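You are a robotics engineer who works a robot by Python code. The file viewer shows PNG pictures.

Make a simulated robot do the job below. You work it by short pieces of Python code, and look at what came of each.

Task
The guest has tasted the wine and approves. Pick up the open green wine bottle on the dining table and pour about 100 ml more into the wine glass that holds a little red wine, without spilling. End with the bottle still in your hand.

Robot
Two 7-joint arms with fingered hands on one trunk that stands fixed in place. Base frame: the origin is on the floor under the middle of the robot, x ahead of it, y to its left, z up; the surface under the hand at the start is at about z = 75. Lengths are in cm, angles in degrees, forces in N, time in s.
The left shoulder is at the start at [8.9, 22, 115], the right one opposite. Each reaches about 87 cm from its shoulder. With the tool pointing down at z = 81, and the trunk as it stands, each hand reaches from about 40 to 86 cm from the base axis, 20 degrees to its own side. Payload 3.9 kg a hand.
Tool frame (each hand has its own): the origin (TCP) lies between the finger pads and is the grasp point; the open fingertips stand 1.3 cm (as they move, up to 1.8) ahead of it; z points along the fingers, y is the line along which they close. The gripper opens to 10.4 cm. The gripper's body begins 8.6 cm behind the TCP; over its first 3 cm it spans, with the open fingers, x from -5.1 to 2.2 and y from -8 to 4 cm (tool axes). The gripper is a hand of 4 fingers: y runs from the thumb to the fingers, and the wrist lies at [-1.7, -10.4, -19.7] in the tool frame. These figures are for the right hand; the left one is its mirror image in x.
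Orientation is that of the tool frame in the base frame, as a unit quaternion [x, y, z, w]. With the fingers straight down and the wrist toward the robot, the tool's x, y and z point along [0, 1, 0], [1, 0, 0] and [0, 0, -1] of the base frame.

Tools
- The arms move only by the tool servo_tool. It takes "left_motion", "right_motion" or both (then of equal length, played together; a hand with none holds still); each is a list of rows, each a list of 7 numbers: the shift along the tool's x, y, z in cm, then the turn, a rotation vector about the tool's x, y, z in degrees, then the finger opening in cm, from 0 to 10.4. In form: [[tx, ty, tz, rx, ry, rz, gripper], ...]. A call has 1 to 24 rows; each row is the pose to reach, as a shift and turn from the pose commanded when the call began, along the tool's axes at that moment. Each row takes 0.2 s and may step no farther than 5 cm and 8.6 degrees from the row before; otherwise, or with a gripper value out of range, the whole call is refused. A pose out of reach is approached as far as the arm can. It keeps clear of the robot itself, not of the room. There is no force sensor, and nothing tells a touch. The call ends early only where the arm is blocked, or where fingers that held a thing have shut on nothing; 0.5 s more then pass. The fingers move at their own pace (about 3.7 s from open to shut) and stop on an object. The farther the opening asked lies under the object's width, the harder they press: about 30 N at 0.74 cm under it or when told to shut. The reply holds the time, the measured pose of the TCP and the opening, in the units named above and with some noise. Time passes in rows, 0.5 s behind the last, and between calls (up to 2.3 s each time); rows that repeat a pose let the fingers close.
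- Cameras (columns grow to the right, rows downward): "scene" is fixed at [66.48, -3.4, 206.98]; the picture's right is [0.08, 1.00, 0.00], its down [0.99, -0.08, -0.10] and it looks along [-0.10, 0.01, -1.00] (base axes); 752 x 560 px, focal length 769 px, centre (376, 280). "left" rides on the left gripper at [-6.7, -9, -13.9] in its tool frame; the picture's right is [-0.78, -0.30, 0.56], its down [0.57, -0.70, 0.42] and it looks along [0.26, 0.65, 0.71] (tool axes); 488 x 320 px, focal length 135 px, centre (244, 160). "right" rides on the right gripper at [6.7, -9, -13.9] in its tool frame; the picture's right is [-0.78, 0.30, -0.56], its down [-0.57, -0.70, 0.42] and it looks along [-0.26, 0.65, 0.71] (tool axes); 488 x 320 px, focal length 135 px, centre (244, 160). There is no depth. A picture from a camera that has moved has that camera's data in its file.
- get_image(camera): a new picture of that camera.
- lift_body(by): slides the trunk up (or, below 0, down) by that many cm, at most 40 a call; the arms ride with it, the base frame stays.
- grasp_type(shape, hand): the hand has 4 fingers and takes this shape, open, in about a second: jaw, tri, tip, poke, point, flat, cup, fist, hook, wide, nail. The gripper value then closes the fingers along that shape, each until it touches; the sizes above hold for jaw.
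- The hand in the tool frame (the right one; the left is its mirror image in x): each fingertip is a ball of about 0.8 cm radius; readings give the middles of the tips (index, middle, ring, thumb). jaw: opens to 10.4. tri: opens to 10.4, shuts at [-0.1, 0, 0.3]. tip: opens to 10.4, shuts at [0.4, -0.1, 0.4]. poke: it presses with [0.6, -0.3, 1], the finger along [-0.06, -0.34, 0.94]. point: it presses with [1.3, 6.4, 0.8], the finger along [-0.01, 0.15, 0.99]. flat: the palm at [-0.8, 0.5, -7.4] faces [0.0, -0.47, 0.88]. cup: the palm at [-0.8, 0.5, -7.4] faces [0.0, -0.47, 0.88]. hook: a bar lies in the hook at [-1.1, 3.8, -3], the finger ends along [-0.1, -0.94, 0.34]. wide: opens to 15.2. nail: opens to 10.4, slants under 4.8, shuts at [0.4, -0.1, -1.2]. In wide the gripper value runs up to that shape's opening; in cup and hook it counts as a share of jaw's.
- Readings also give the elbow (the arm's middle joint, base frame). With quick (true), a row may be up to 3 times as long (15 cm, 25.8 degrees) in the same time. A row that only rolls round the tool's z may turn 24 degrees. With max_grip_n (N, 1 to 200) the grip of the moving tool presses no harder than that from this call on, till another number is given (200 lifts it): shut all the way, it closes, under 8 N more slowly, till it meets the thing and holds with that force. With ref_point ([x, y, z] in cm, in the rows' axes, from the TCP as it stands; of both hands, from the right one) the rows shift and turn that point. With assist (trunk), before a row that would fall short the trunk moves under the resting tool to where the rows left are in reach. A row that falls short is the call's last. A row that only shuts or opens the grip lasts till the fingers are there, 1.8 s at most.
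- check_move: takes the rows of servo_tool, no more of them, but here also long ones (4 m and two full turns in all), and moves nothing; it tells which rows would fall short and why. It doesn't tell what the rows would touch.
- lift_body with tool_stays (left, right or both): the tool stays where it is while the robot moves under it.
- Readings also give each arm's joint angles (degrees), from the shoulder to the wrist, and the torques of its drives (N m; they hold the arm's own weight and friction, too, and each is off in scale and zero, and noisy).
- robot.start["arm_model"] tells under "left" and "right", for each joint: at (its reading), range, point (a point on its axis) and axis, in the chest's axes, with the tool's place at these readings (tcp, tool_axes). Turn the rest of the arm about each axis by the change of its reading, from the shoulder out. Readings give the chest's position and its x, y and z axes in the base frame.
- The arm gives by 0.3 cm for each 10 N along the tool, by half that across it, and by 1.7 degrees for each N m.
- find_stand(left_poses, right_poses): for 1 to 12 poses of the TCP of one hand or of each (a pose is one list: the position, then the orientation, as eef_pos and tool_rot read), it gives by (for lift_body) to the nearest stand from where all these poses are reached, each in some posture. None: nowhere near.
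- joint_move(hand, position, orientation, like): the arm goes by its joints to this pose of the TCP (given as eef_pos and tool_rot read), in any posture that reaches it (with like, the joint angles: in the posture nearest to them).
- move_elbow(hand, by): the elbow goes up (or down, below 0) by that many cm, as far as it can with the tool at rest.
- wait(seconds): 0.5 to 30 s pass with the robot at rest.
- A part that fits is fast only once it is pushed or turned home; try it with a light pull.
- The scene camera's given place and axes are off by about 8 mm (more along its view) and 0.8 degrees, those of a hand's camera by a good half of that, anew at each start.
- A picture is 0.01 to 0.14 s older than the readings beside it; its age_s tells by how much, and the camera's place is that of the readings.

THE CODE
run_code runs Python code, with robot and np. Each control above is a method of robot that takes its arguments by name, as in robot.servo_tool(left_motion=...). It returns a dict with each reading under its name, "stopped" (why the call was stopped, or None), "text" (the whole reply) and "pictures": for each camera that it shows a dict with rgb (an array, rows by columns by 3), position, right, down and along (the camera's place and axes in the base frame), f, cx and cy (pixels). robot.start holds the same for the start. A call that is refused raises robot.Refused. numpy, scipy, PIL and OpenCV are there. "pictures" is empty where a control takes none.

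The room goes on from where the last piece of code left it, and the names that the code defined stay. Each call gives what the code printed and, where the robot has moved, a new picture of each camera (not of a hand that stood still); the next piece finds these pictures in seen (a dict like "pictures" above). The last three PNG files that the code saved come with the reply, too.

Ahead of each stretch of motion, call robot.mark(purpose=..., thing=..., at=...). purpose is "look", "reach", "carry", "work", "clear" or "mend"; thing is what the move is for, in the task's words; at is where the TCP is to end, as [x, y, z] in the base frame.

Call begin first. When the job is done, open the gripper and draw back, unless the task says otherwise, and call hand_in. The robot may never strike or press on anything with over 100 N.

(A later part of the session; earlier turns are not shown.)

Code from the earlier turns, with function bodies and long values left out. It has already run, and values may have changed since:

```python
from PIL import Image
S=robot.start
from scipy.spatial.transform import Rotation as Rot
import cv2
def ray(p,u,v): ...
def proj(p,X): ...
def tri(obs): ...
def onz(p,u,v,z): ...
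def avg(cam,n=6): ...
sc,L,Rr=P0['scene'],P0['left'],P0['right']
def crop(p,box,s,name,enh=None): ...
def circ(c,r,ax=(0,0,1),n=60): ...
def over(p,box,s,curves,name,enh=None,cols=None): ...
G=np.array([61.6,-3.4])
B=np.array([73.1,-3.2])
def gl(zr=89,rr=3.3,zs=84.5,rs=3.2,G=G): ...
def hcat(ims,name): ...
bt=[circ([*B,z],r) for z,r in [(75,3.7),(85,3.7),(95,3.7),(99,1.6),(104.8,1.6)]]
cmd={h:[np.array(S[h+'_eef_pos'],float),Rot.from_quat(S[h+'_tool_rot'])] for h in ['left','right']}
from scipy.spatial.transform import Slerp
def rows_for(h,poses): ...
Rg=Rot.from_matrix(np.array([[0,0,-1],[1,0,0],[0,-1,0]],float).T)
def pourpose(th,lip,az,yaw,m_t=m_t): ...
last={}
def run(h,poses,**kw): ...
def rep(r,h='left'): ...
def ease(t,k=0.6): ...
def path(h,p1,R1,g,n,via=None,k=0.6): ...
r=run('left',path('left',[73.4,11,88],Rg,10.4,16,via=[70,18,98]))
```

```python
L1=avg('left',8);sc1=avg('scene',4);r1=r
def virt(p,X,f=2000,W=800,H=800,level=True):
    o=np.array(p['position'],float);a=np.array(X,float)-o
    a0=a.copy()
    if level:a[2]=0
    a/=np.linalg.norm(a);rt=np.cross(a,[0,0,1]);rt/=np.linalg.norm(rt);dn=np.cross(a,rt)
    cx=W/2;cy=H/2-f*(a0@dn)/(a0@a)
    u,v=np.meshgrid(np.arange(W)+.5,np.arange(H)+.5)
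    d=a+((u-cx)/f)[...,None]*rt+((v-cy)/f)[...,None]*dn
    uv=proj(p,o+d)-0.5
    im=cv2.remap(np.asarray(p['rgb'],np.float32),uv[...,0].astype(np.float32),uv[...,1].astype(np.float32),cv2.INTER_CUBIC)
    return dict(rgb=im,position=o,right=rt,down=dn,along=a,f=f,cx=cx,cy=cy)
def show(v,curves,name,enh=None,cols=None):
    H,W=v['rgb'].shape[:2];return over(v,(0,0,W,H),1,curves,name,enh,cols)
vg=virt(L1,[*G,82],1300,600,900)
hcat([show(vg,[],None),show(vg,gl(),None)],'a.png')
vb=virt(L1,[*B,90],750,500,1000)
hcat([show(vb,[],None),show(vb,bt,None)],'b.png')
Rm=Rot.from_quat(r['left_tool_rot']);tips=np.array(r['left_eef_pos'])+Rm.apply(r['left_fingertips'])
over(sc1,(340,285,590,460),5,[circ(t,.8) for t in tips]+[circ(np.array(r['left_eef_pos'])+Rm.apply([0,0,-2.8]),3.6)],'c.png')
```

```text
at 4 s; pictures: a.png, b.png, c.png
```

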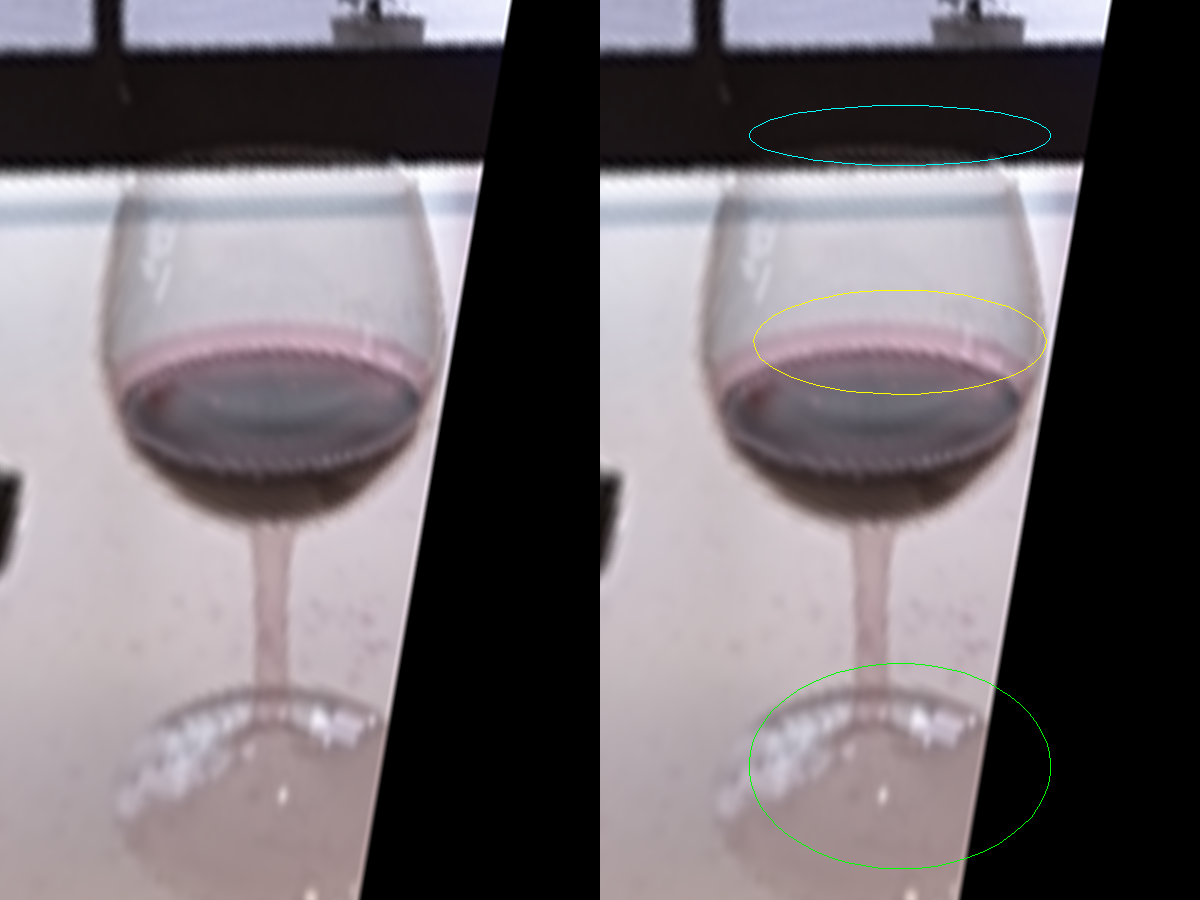

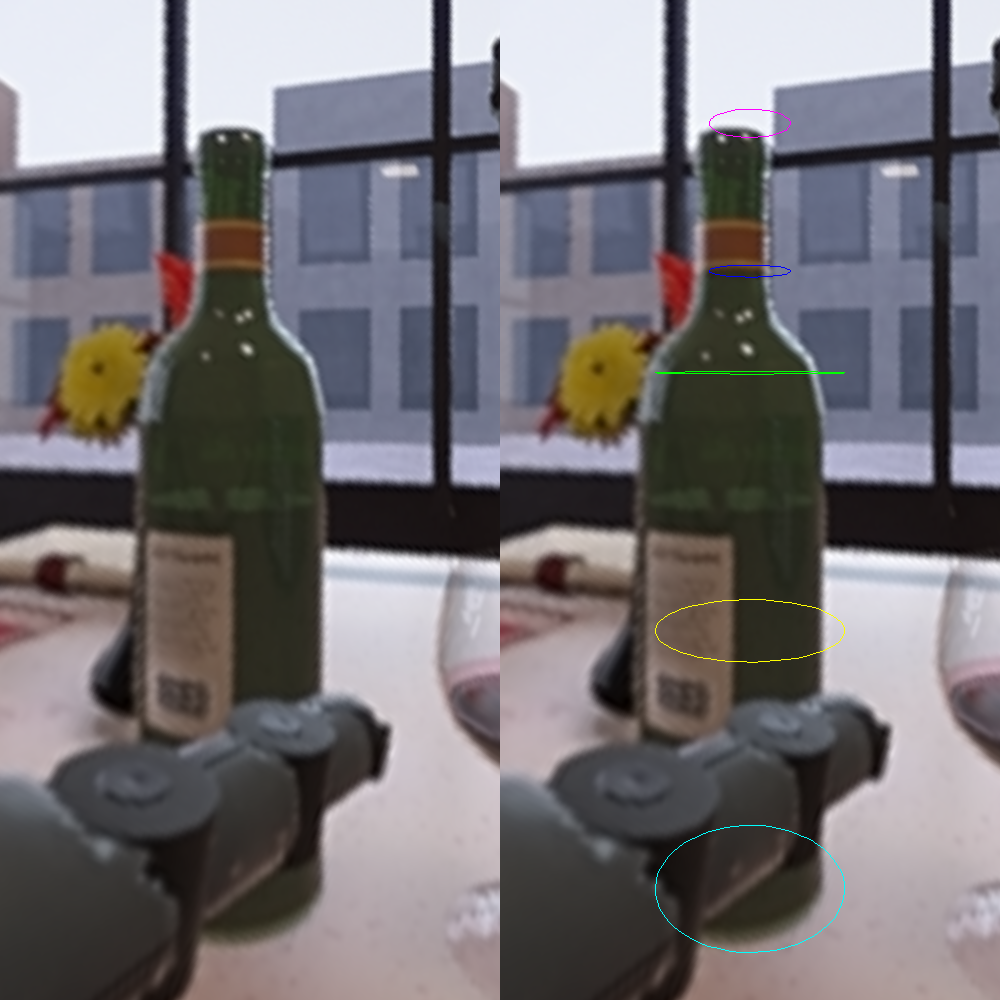

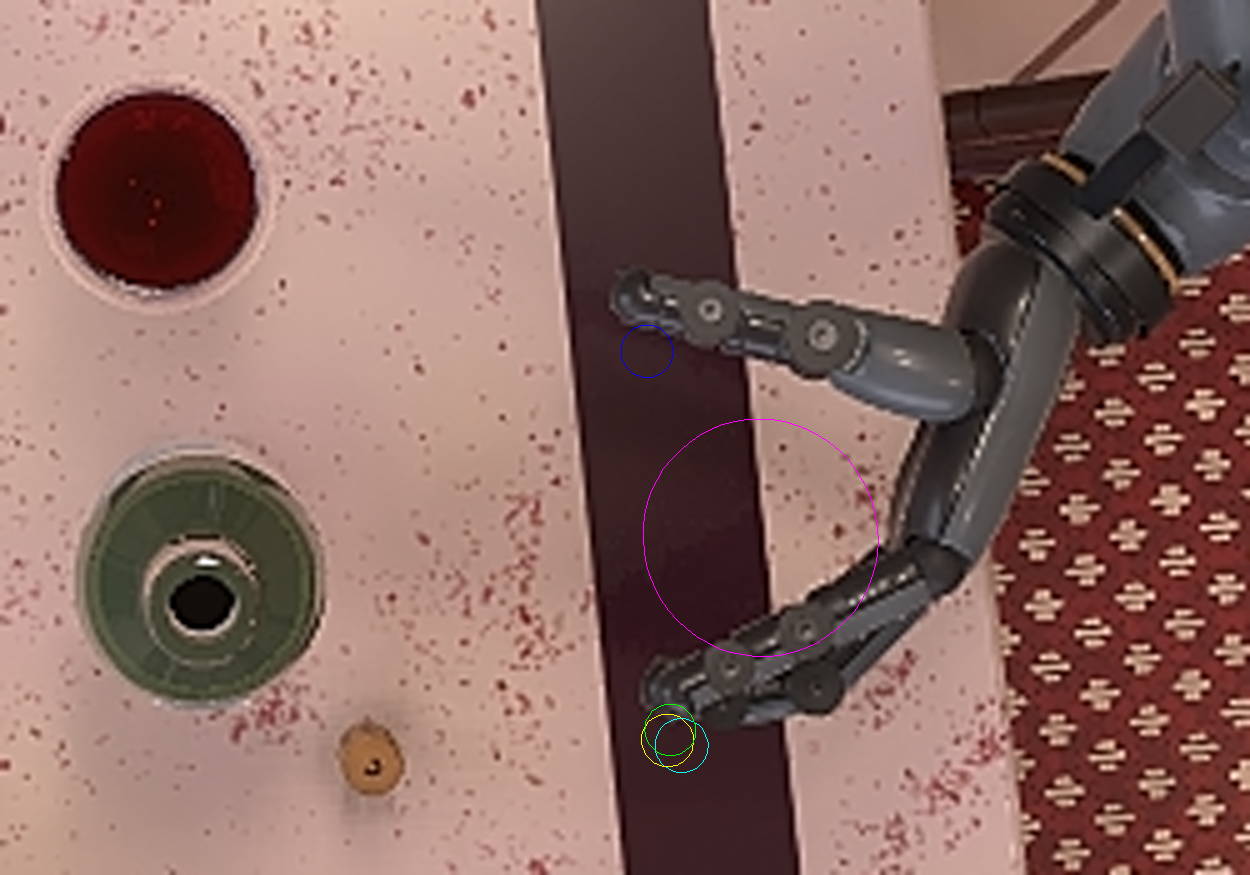

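```python
def ortho(p,z=75,x0=35,x1=100,y0=-62,y1=24,s=10):
    xs=x0+(np.arange((x1-x0)*s)+.5)/s;ys=y0+(np.arange((y1-y0)*s)+.5)/s
    Y,X=np.meshgrid(ys,xs);W=np.stack([X,Y,np.full_like(X,z)],-1);uv=proj(p,W)-.5
    uv[(W-np.array(p['position']))@np.array(p['along'])<1]=-10
    return cv2.remap(np.asarray(p['rgb'],np.float32),uv[...,0].astype(np.float32),uv[...,1].astype(np.float32),cv2.INTER_CUBIC)
toim=lambda a:Image.fromarray(np.clip(a,0,255).astype(np.uint8))
toim(np.vstack([np.hstack([ortho(sc),ortho(L)]),np.hstack([ortho(Rr),ortho(L1)])])).save('a.png')
def tipsof(r,h): return np.array(r[h+'_eef_pos'])+Rot.from_quat(r[h+'_tool_rot']).apply(r[h+'_fingertips'])
def ball(p,t,r=.8): return circ(t,r,np.array(t)-np.array(p['position']))
hcat([over(sc,(160,220,250,365),6,[ball(sc,t) for t in tipsof(S,'right')],None),over(sc,(510,165,610,310),6,[ball(sc,t) for t in tipsof(S,'left')],None)],'b.png')
a=vb['rgb'];
hcat([toim((a-15)*3.5),over(L1,(195,120,295,265),6,[ball(L1,t) for t in tipsof(r1,'left')],None),over(Rr,(195,120,295,265),6,[ball(Rr,t) for t in tipsof(S,'right')],None)],'c.png')
```

```text
at 4 s; pictures: a.png, b.png, c.png
```

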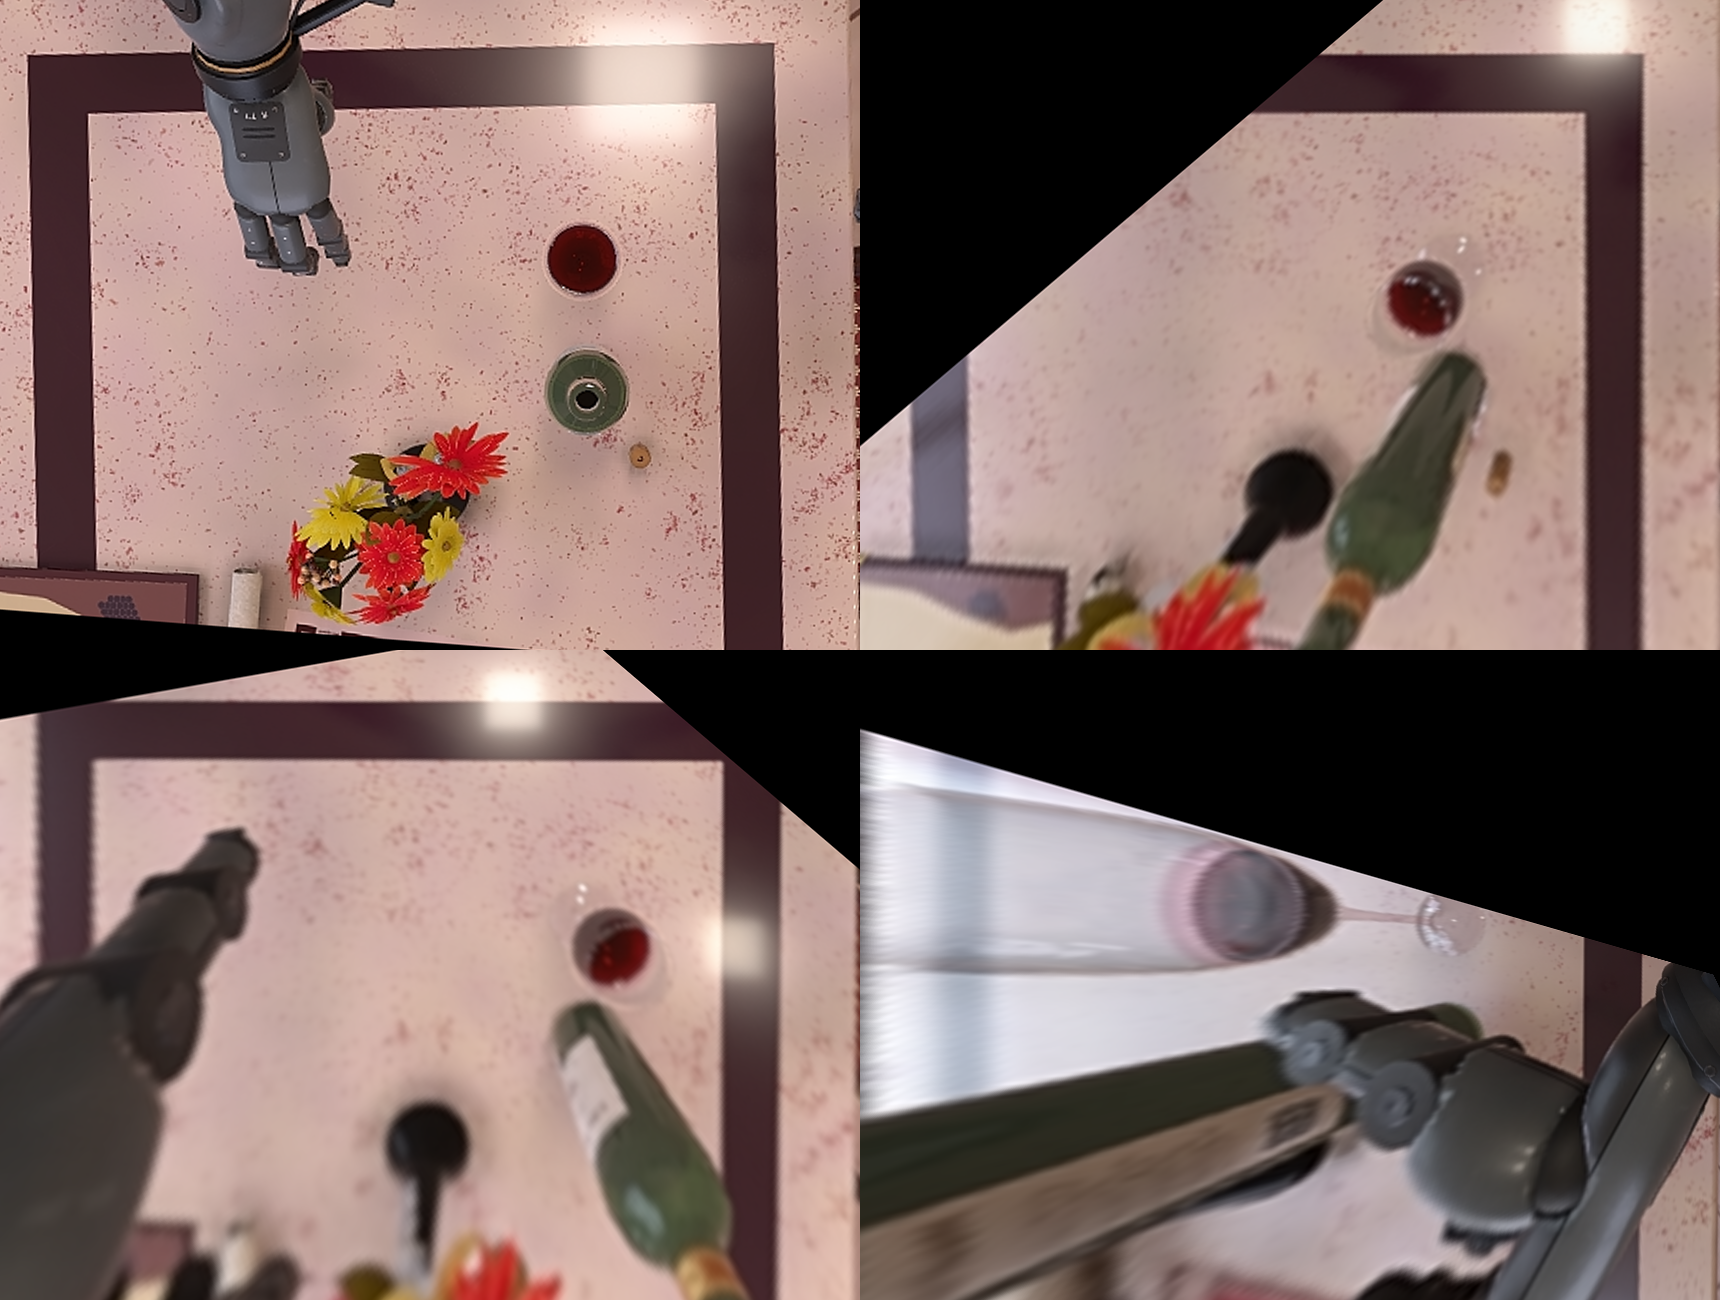

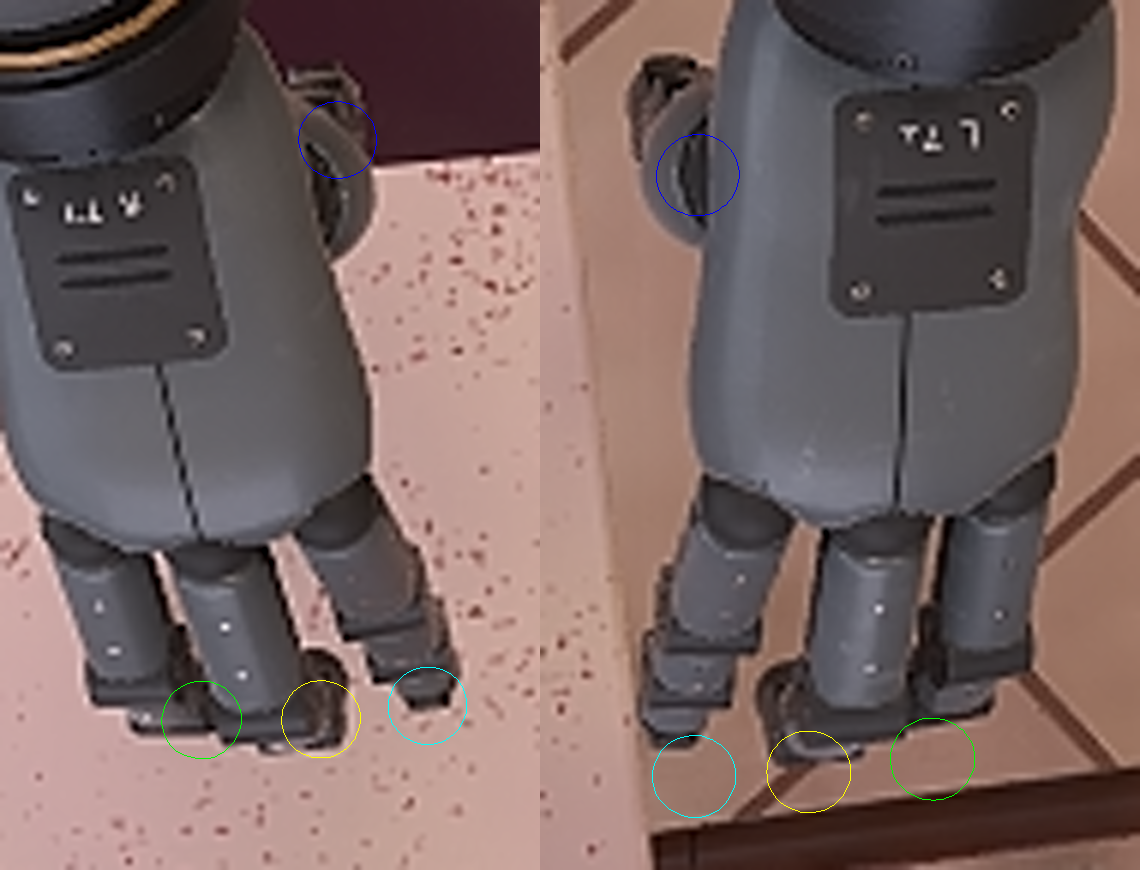

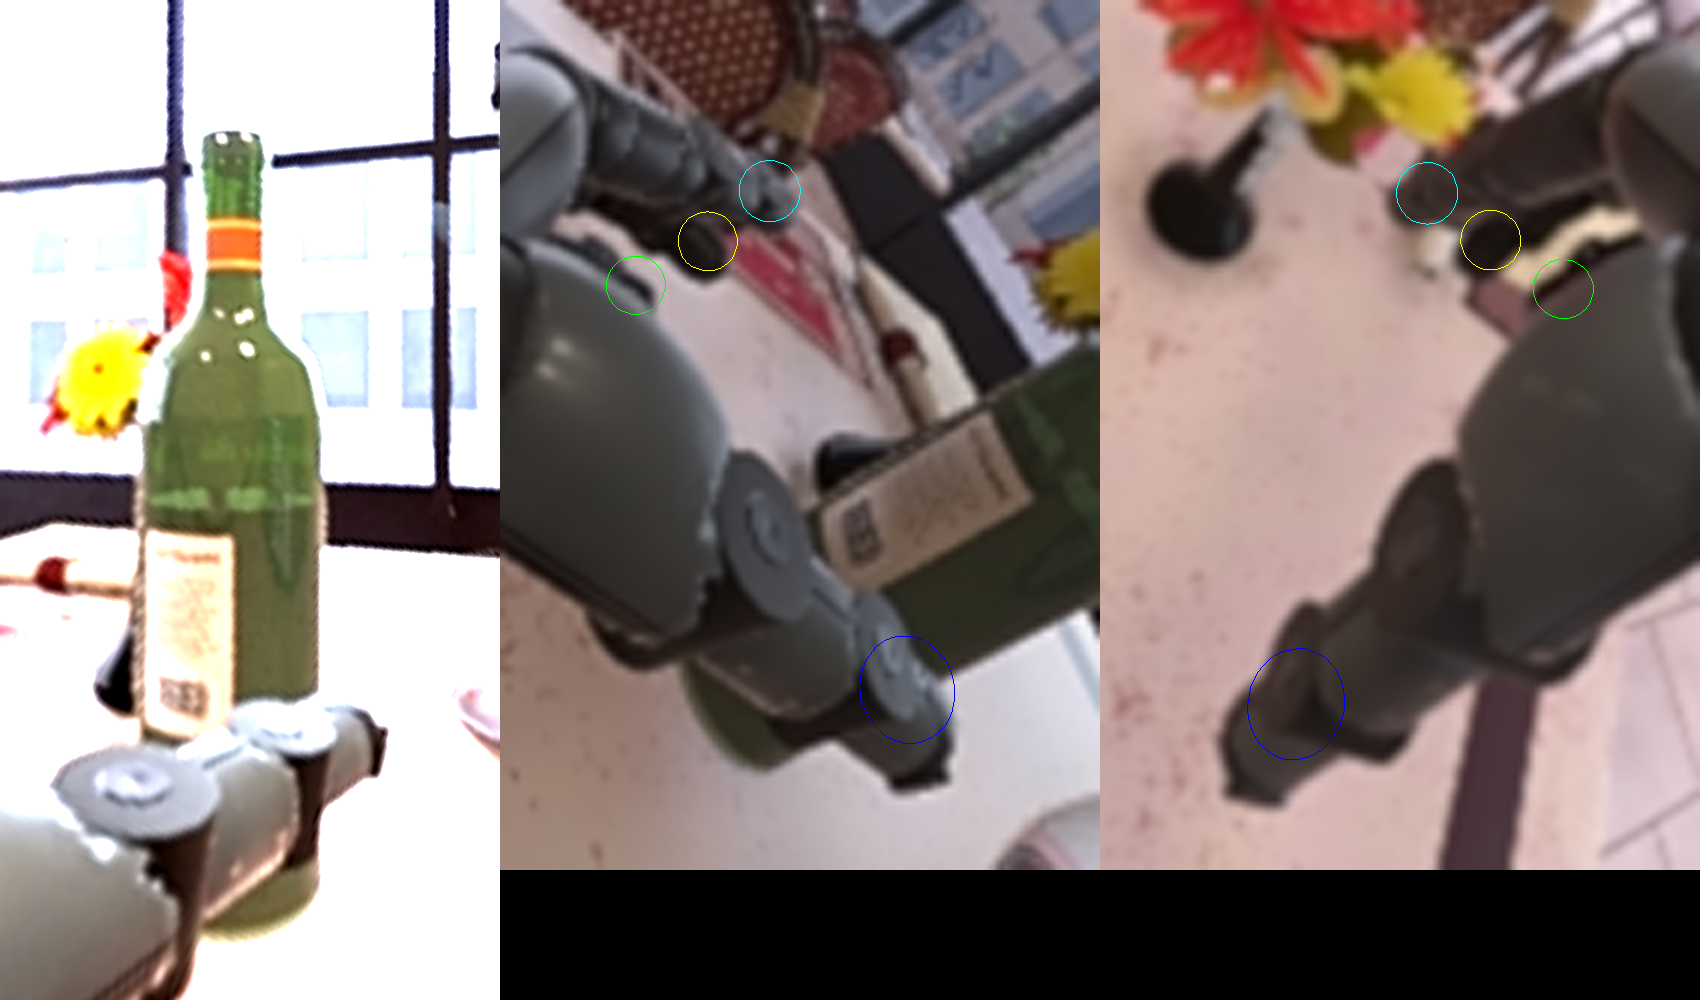

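```python
from scipy.optimize import least_squares
def hp(a,s1=3,s2=12):
    g=a[...,1].astype(np.float32);return cv2.GaussianBlur(g,(0,0),s1)-cv2.GaussianBlur(g,(0,0),s2)
o2w=lambda u,v:np.array([35+v/10,-62+u/10,75.])
Os=hp(ortho(sc),3.5)
matches=[]
for nm,p in [('left',L),('right',Rr)]:
    O=hp(ortho(p),2)
    for v in range(160,560,50):
        for u in range(140,700,50):
            t=Os[v-35:v+35,u-35:u+35];w=O[v-55:v+55,u-55:u+55]
            c=cv2.matchTemplate(w,t,cv2.TM_CCOEFF_NORMED);_,mx,_,loc=cv2.minMaxLoc(c)
            if mx>0.75 and t.std()<7 and 0<loc[0]<40 and 0<loc[1]<40:
                matches.append((nm,proj(sc,o2w(u,v)),proj(p,o2w(u+loc[0]-20,v+loc[1]-20))))
for nm,p,a,b in [('left',L,(774,43.5),(783,55)),('left',L,(715,103),(725,113.5)),('right',Rr,(715,103),(723,111)),('right',Rr,(88.5,113.5),(94,110))]:
    matches.append((nm,proj(sc,o2w(*a)),proj(p,o2w(*b))))
print(len(matches),sum(m[0]=='left' for m in matches))
def corr(p,e):
    M=np.array([p['right'],p['down'],p['along']],float).T
    q=dict(p);q['position']=np.array(p['position'])+M@e[:3];M2=M@Rot.from_rotvec(e[3:6],degrees=True).as_matrix()
    q['right'],q['down'],q['along']=M2.T;return q
def v2p(v,p,u,w): o,d=ray(v,u,w);return proj(p,o+d*30)
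l1_mouth=v2p(vb,L1,232.5,139);l1_surf=v2p(vg,L1,271,408);l1_b=v2p(vb,L1,231.5,620);l1_foot=v2p(vg,L1,268,790)
def res(x):
    es,el,er=x[:6],x[6:12],x[12:18];zt=x[18];M=x[19:22];W=x[22:25]
    s=corr(sc,es);C={'left':corr(L,el),'right':corr(Rr,er)};l1=corr(L1,el);o=[]
    for nm,a,b in matches: o+=list((proj(C[nm],onz(s,*a,zt))-b)/.5)
    o+=list((proj(s,M)-[380.4,405.5])/.7)+list((proj(C['right'],M)-[178.6,81])/.7)+list((proj(C['left'],M)-[312.7,97])/.7)+list((proj(l1,M)-l1_mouth)/.7)
    o+=list((proj(s,W)-[371.5,323.3])/.7)+list((proj(C['right'],W)-[134,164.3])/.7)+list((proj(C['left'],W)-[351,164.8])/.7)+list((proj(l1,W)-l1_surf)/.7)
    for u,yy in [(724,(715,103)),(782,(774,43.5))]:
        o.append((onz(l1,*proj(L1,o2w(u,340)),zt)[1]-onz(s,*proj(sc,o2w(*yy)),zt)[1])/.2)
    t=tipsof(r1,'left');o+=list((proj(s,t[1])-[340+668/5,285+692/5])/2.5)+list((proj(s,t[3])-[340+640/5,285+300/5])/4)
    o+=list(es/[.5,.5,.9,.5,.5,.5])+list(el/.3)+list(er/.3)+[(zt-75)/.5]
    return np.array(o)
sol=least_squares(res,np.r_[np.zeros(18),75,73.8,-3,104.5,62.1,-3.1,83],loss='soft_l1')
x=sol.x;E={'scene':x[:6],'left':x[6:12],'right':x[12:18]};print(np.round(x,2),np.sqrt(np.mean(sol.fun**2)));print(np.round(sol.fun[-41:],1))
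G=x[22:24].copy();B=x[19:21].copy();zt=x[18];zm=x[21];zs0=x[24]
l1=corr(L1,E['left']);vg=virt(l1,[*G,82],1500,600,1000)
g2=[circ([*G,88.1],3.05),circ([*G,zs0],3.25),circ([*G,zt+.2],3.3)]
hcat([show(vg,[],None),show(vg,g2,None),toim(np.sqrt(np.clip(vg['rgb'],0,255)/255)*400-70)],'a.png')
hcat([over(corr(Rr,E['right']),(105,130,165,200),11,g2,None),over(corr(L,E['left']),(322,135,382,205),11,g2,None)],'b.png')
```

```text
55 30
[-0.0000e+00  2.9000e-01 -9.0000e-02 -3.5000e-01  1.9000e-01  8.6000e-01
 -1.2000e-01  1.2000e-01 -8.0000e-02  4.0000e-01  1.1000e-01 -4.4000e-01
  1.0000e-02 -1.0000e-02  5.0000e-01  2.7000e-01  1.4000e-01 -1.0000e-01
  7.4600e+01  7.4000e+01 -3.3100e+00  1.0446e+02  6.2300e+01 -3.5100e+00
  8.3040e+01] 0.4723523379564234
[ 0.1  0.   0.2 -0.2  0.2  0.1 -0.   0.2  0.  -0.3  0.8  0.1 -0.7  0.4
  0.1  0.   0.3 -0.1 -0.2  0.5 -0.1  0.5 -0.   0.6 -0.1 -0.7  0.4  1.7
 -0.4  0.4 -0.3  1.3  0.4 -1.5  0.  -0.   1.7  0.9  0.5 -0.3 -0.8]
at 4 s; pictures: a.png, b.png
```

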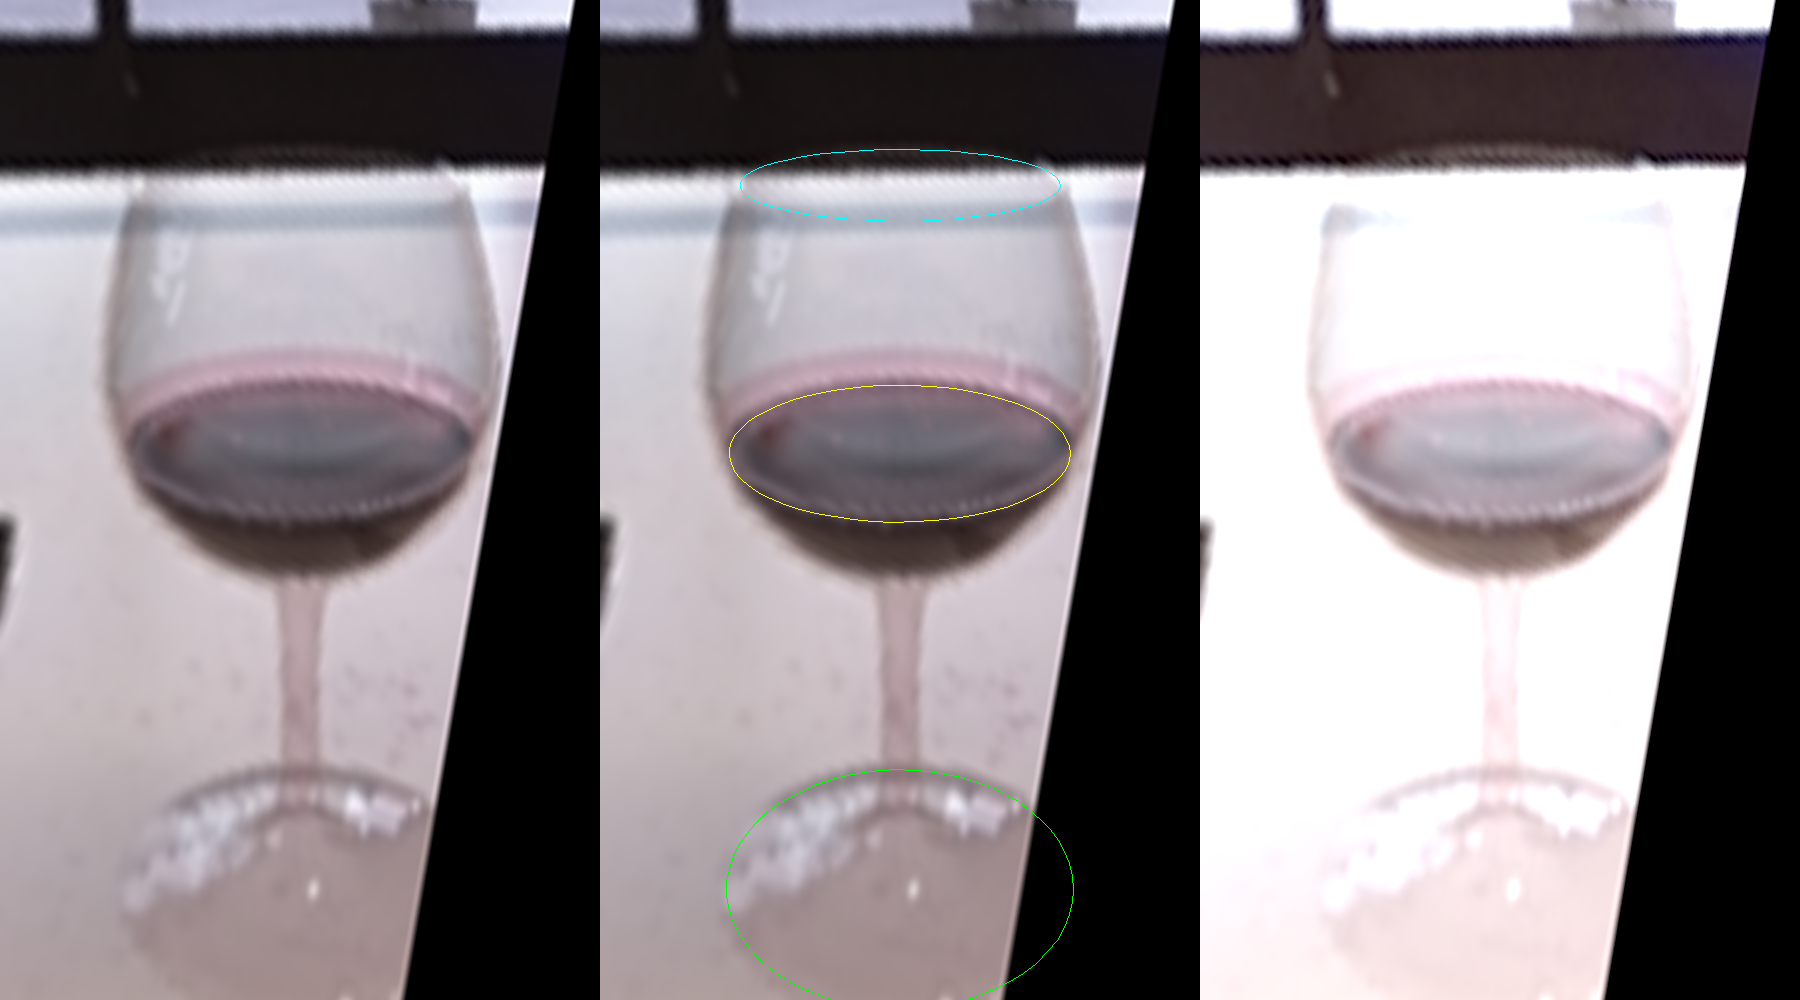

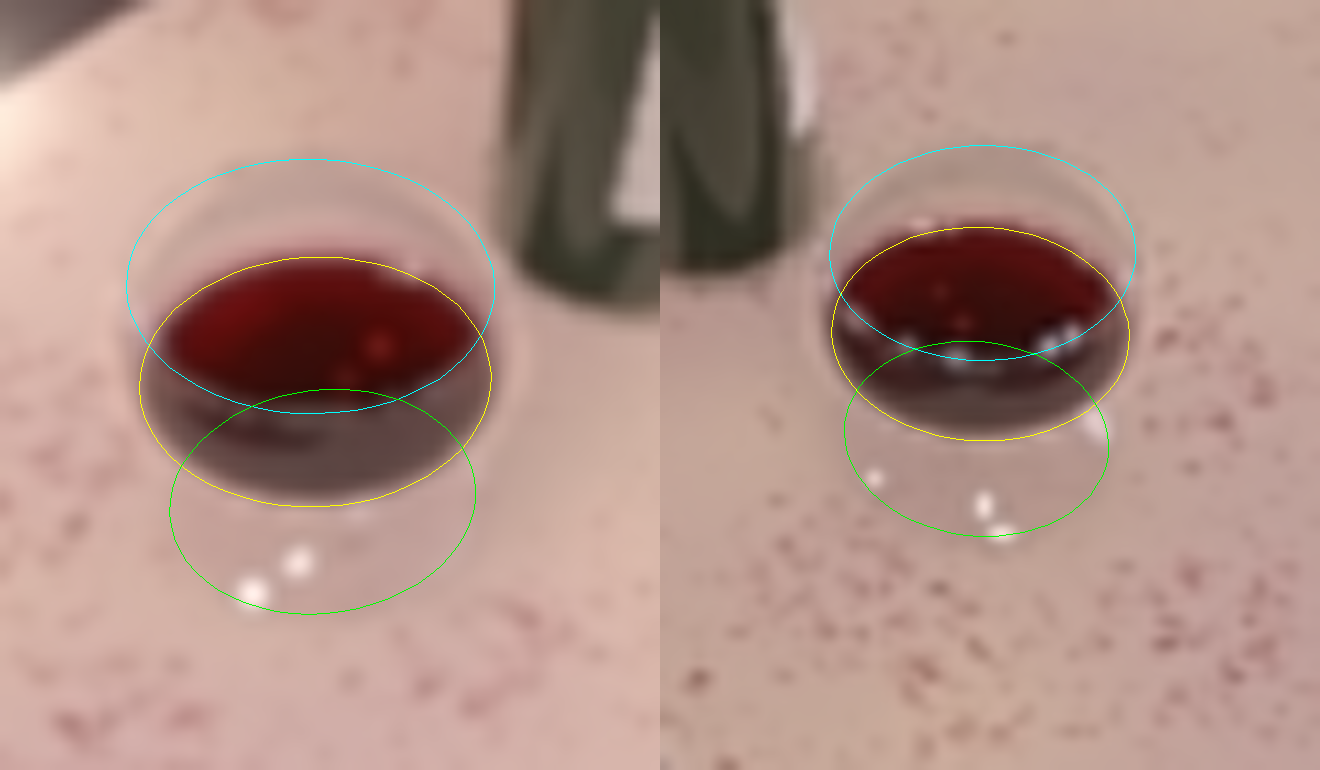

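```python
robot.mark(purpose='reach',thing='open green wine bottle',at=[74.1,-4.6,86.5])
r=run('left',path('left',[74.1,-4.6,86.5],Rg,9.9,11,via=[74.3,4,86.5],k=.8));rep(r)
s=corr(avg('scene',3),E['scene'])
over(s,(330,285,480,460),6,[ball(s,t) for t in tipsof(r,'left')]+[circ([*B,86.5],3.6)],'a.png')
```

```text
t 6.3 pos [74.17, -4.55, 86.61] err [0.07 0.05 0.11] roterr [0.11 0.23 0.11] grip 10.04
 tips [[-1.22, 5.73, 0.26], [1.09, 5.66, 0.41], [3.51, 5.78, -0.06], [-0.06, -5.75, 0.26]] 
 q [45.5, 4.9, -3.7, 43.9, 104.0, -42.2, -4.2] tau [17.12, 3.09, 1.55, 8.12, 0.83, -0.12, 0.0] elbow [30.68, 21.38, 95.78] chest [0.05, -0.1, 113.89]
at 6 s; pictures: scene, left, a.png
```

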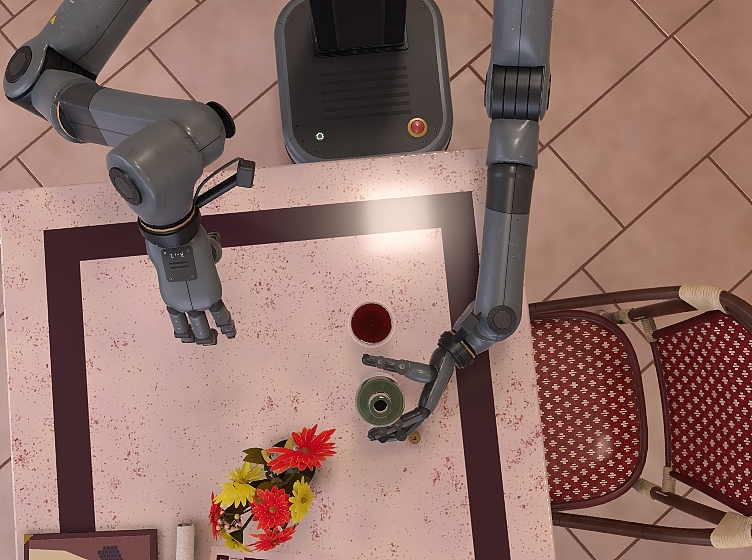

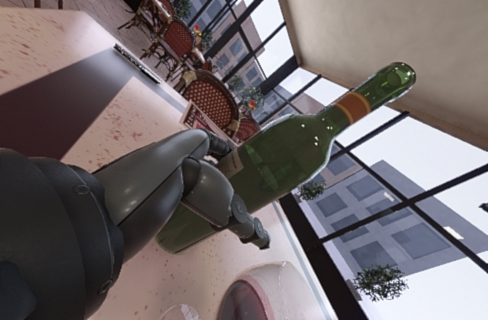

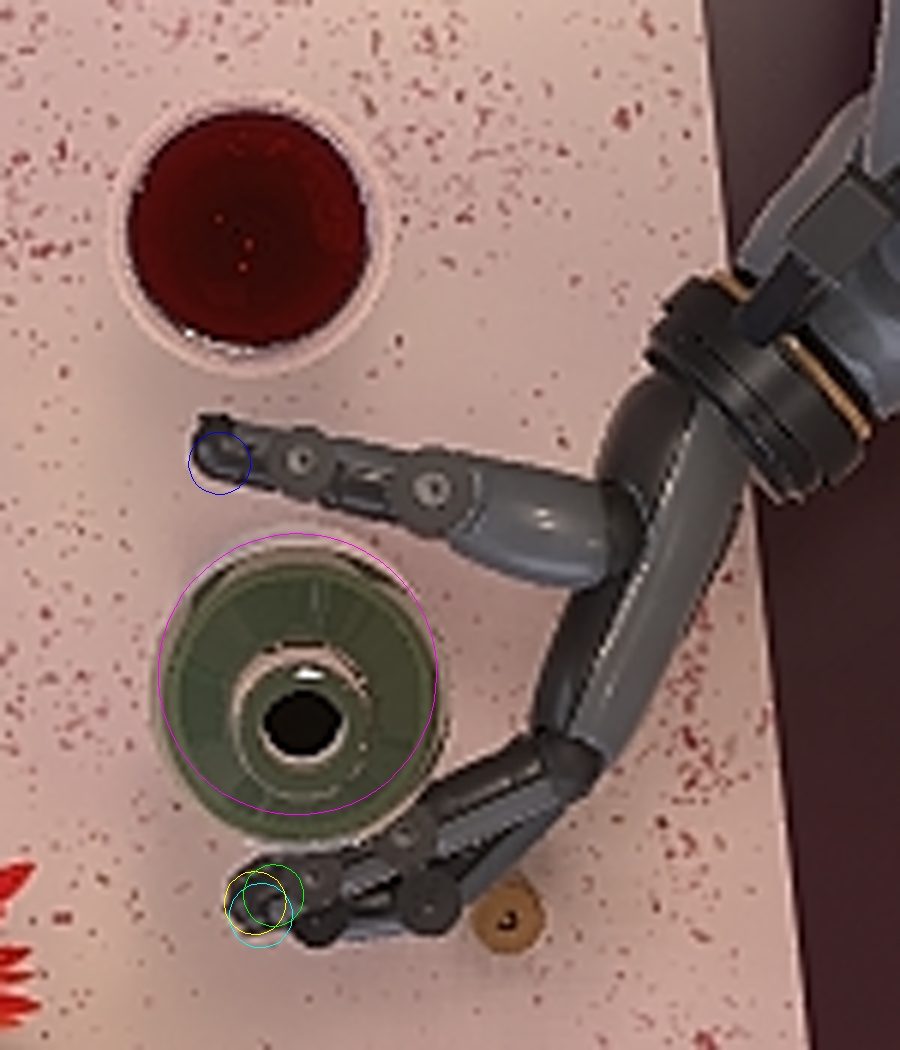

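```python
L2=avg('left',6);r2=r
def taus(n=10):
    rs=[robot.get_image(camera='left') for i in range(n)]
    return np.mean([q['left_joint torques'] for q in rs],0),np.std([q['left_joint torques'] for q in rs],0)
try:
    tau0=taus();print(tau0)
except Exception as e: print('err',e)
robot.mark(purpose='reach',thing='open green wine bottle',at=[74.1,-4.6,86.5])
p,R=cmd['left']
r=run('left',[(p,R,0.0)]);rep(r)
s=corr(avg('scene',3),E['scene'])
over(s,(330,285,480,460),6,[ball(s,t) for t in tipsof(r,'left')]+[circ([*B,86.5],3.6),circ([*B,zm],1.0)],'a.png')
```

```text
err 'left_joint torques'
t 9.4 pos [74.17, -4.57, 86.61] err [0.07 0.03 0.11] roterr [ 0.23  0.23 -0.  ] grip 5.69
 tips [[-1.08, 4.05, 0.43], [1.09, 4.2, 0.48], [3.26, 4.3, 0.11], [-0.02, -3.63, 0.3]] 
 q [45.5, 4.9, -3.6, 43.8, 104.0, -42.2, -4.3] tau [16.73, 4.76, 2.27, 7.44, 0.59, 0.29, 0.04] elbow [30.68, 21.38, 95.78] chest [0.04, -0.13, 113.88]
at 9 s; pictures: scene, left, a.png
```

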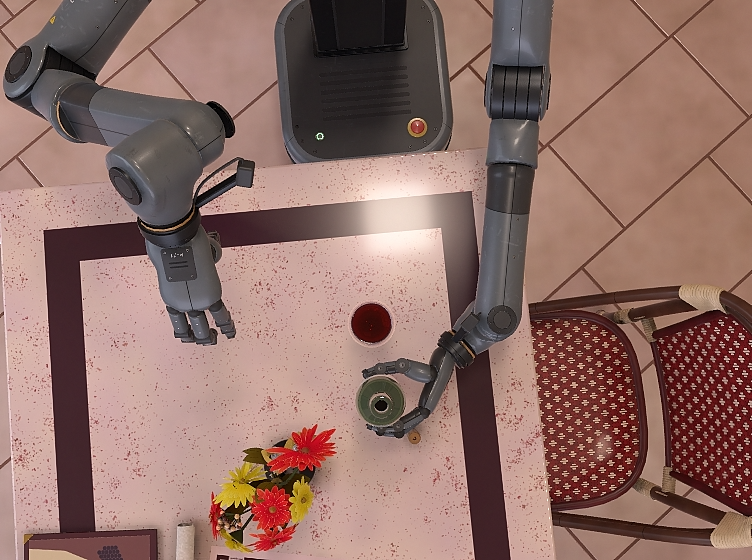

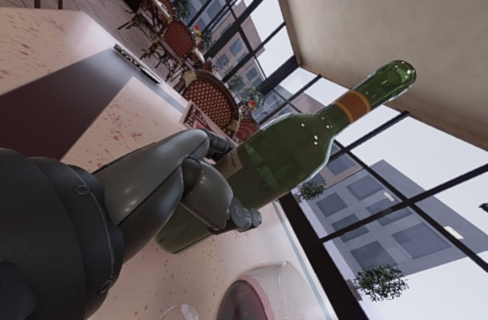

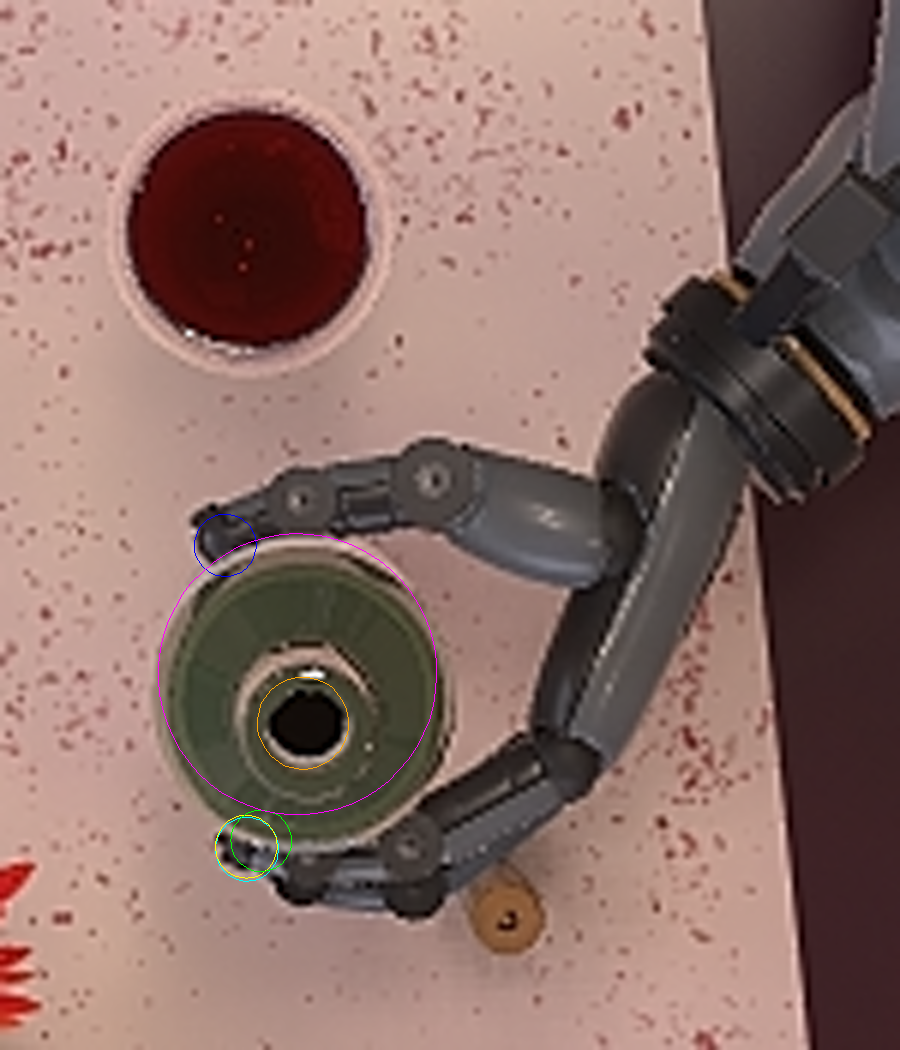

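```python
print(r['pictures'].keys())
L3=avg('left',4);r3=r
robot.mark(purpose='carry',thing='open green wine bottle',at=[74.1,-3.6,93])
r=run('left',path('left',[74.1,-3.6,93],Rg,0.0,6,via=[74.1,-4.6,90],k=.9));rep(r);r4=r
L4=avg('left',6);sc4=avg('scene',3);R4=avg('right',4)
s=corr(sc4,E['scene'])
over(s,(330,285,480,460),6,[ball(s,t) for t in tipsof(r,'left')]+[circ([B[0],B[1]+1,93],3.6),circ([B[0],B[1]+1,zm+6.5],1.0)],'a.png')
v2=virt(corr(L2,E['left']),[*B,92],430,400,1000);v4=virt(corr(L4,E['left']),[B[0],B[1]+1,98.5],430,400,1000)
hcat([toim((v2['rgb']-10)*3.5),toim((v4['rgb']-10)*3.5),show(v2,[circ([*B,z],rr) for z,rr in [(zt,3.6),(93,3.6),(99,1.4),(zm,1.45)]],None)],'b.png')
```

```text
dict_keys([])
t 11.7 pos [74.19, -3.34, 92.98] err [ 0.09  0.26 -0.02] roterr [0.06 0.29 0.17] grip 5.63
 tips [[-1.08, 4.05, 0.43], [1.09, 4.2, 0.48], [3.26, 4.3, 0.11], [-0.04, -3.6, 0.24]] 
 q [41.4, 13.1, -15.2, 63.0, 100.8, -34.7, 15.9] tau [23.02, 2.08, 6.51, 12.53, 1.77, 0.86, 0.26] elbow [29.79, 25.2, 94.96] chest [0.14, -0.0, 113.86]
at 12 s; pictures: scene, left, a.png, b.png
```

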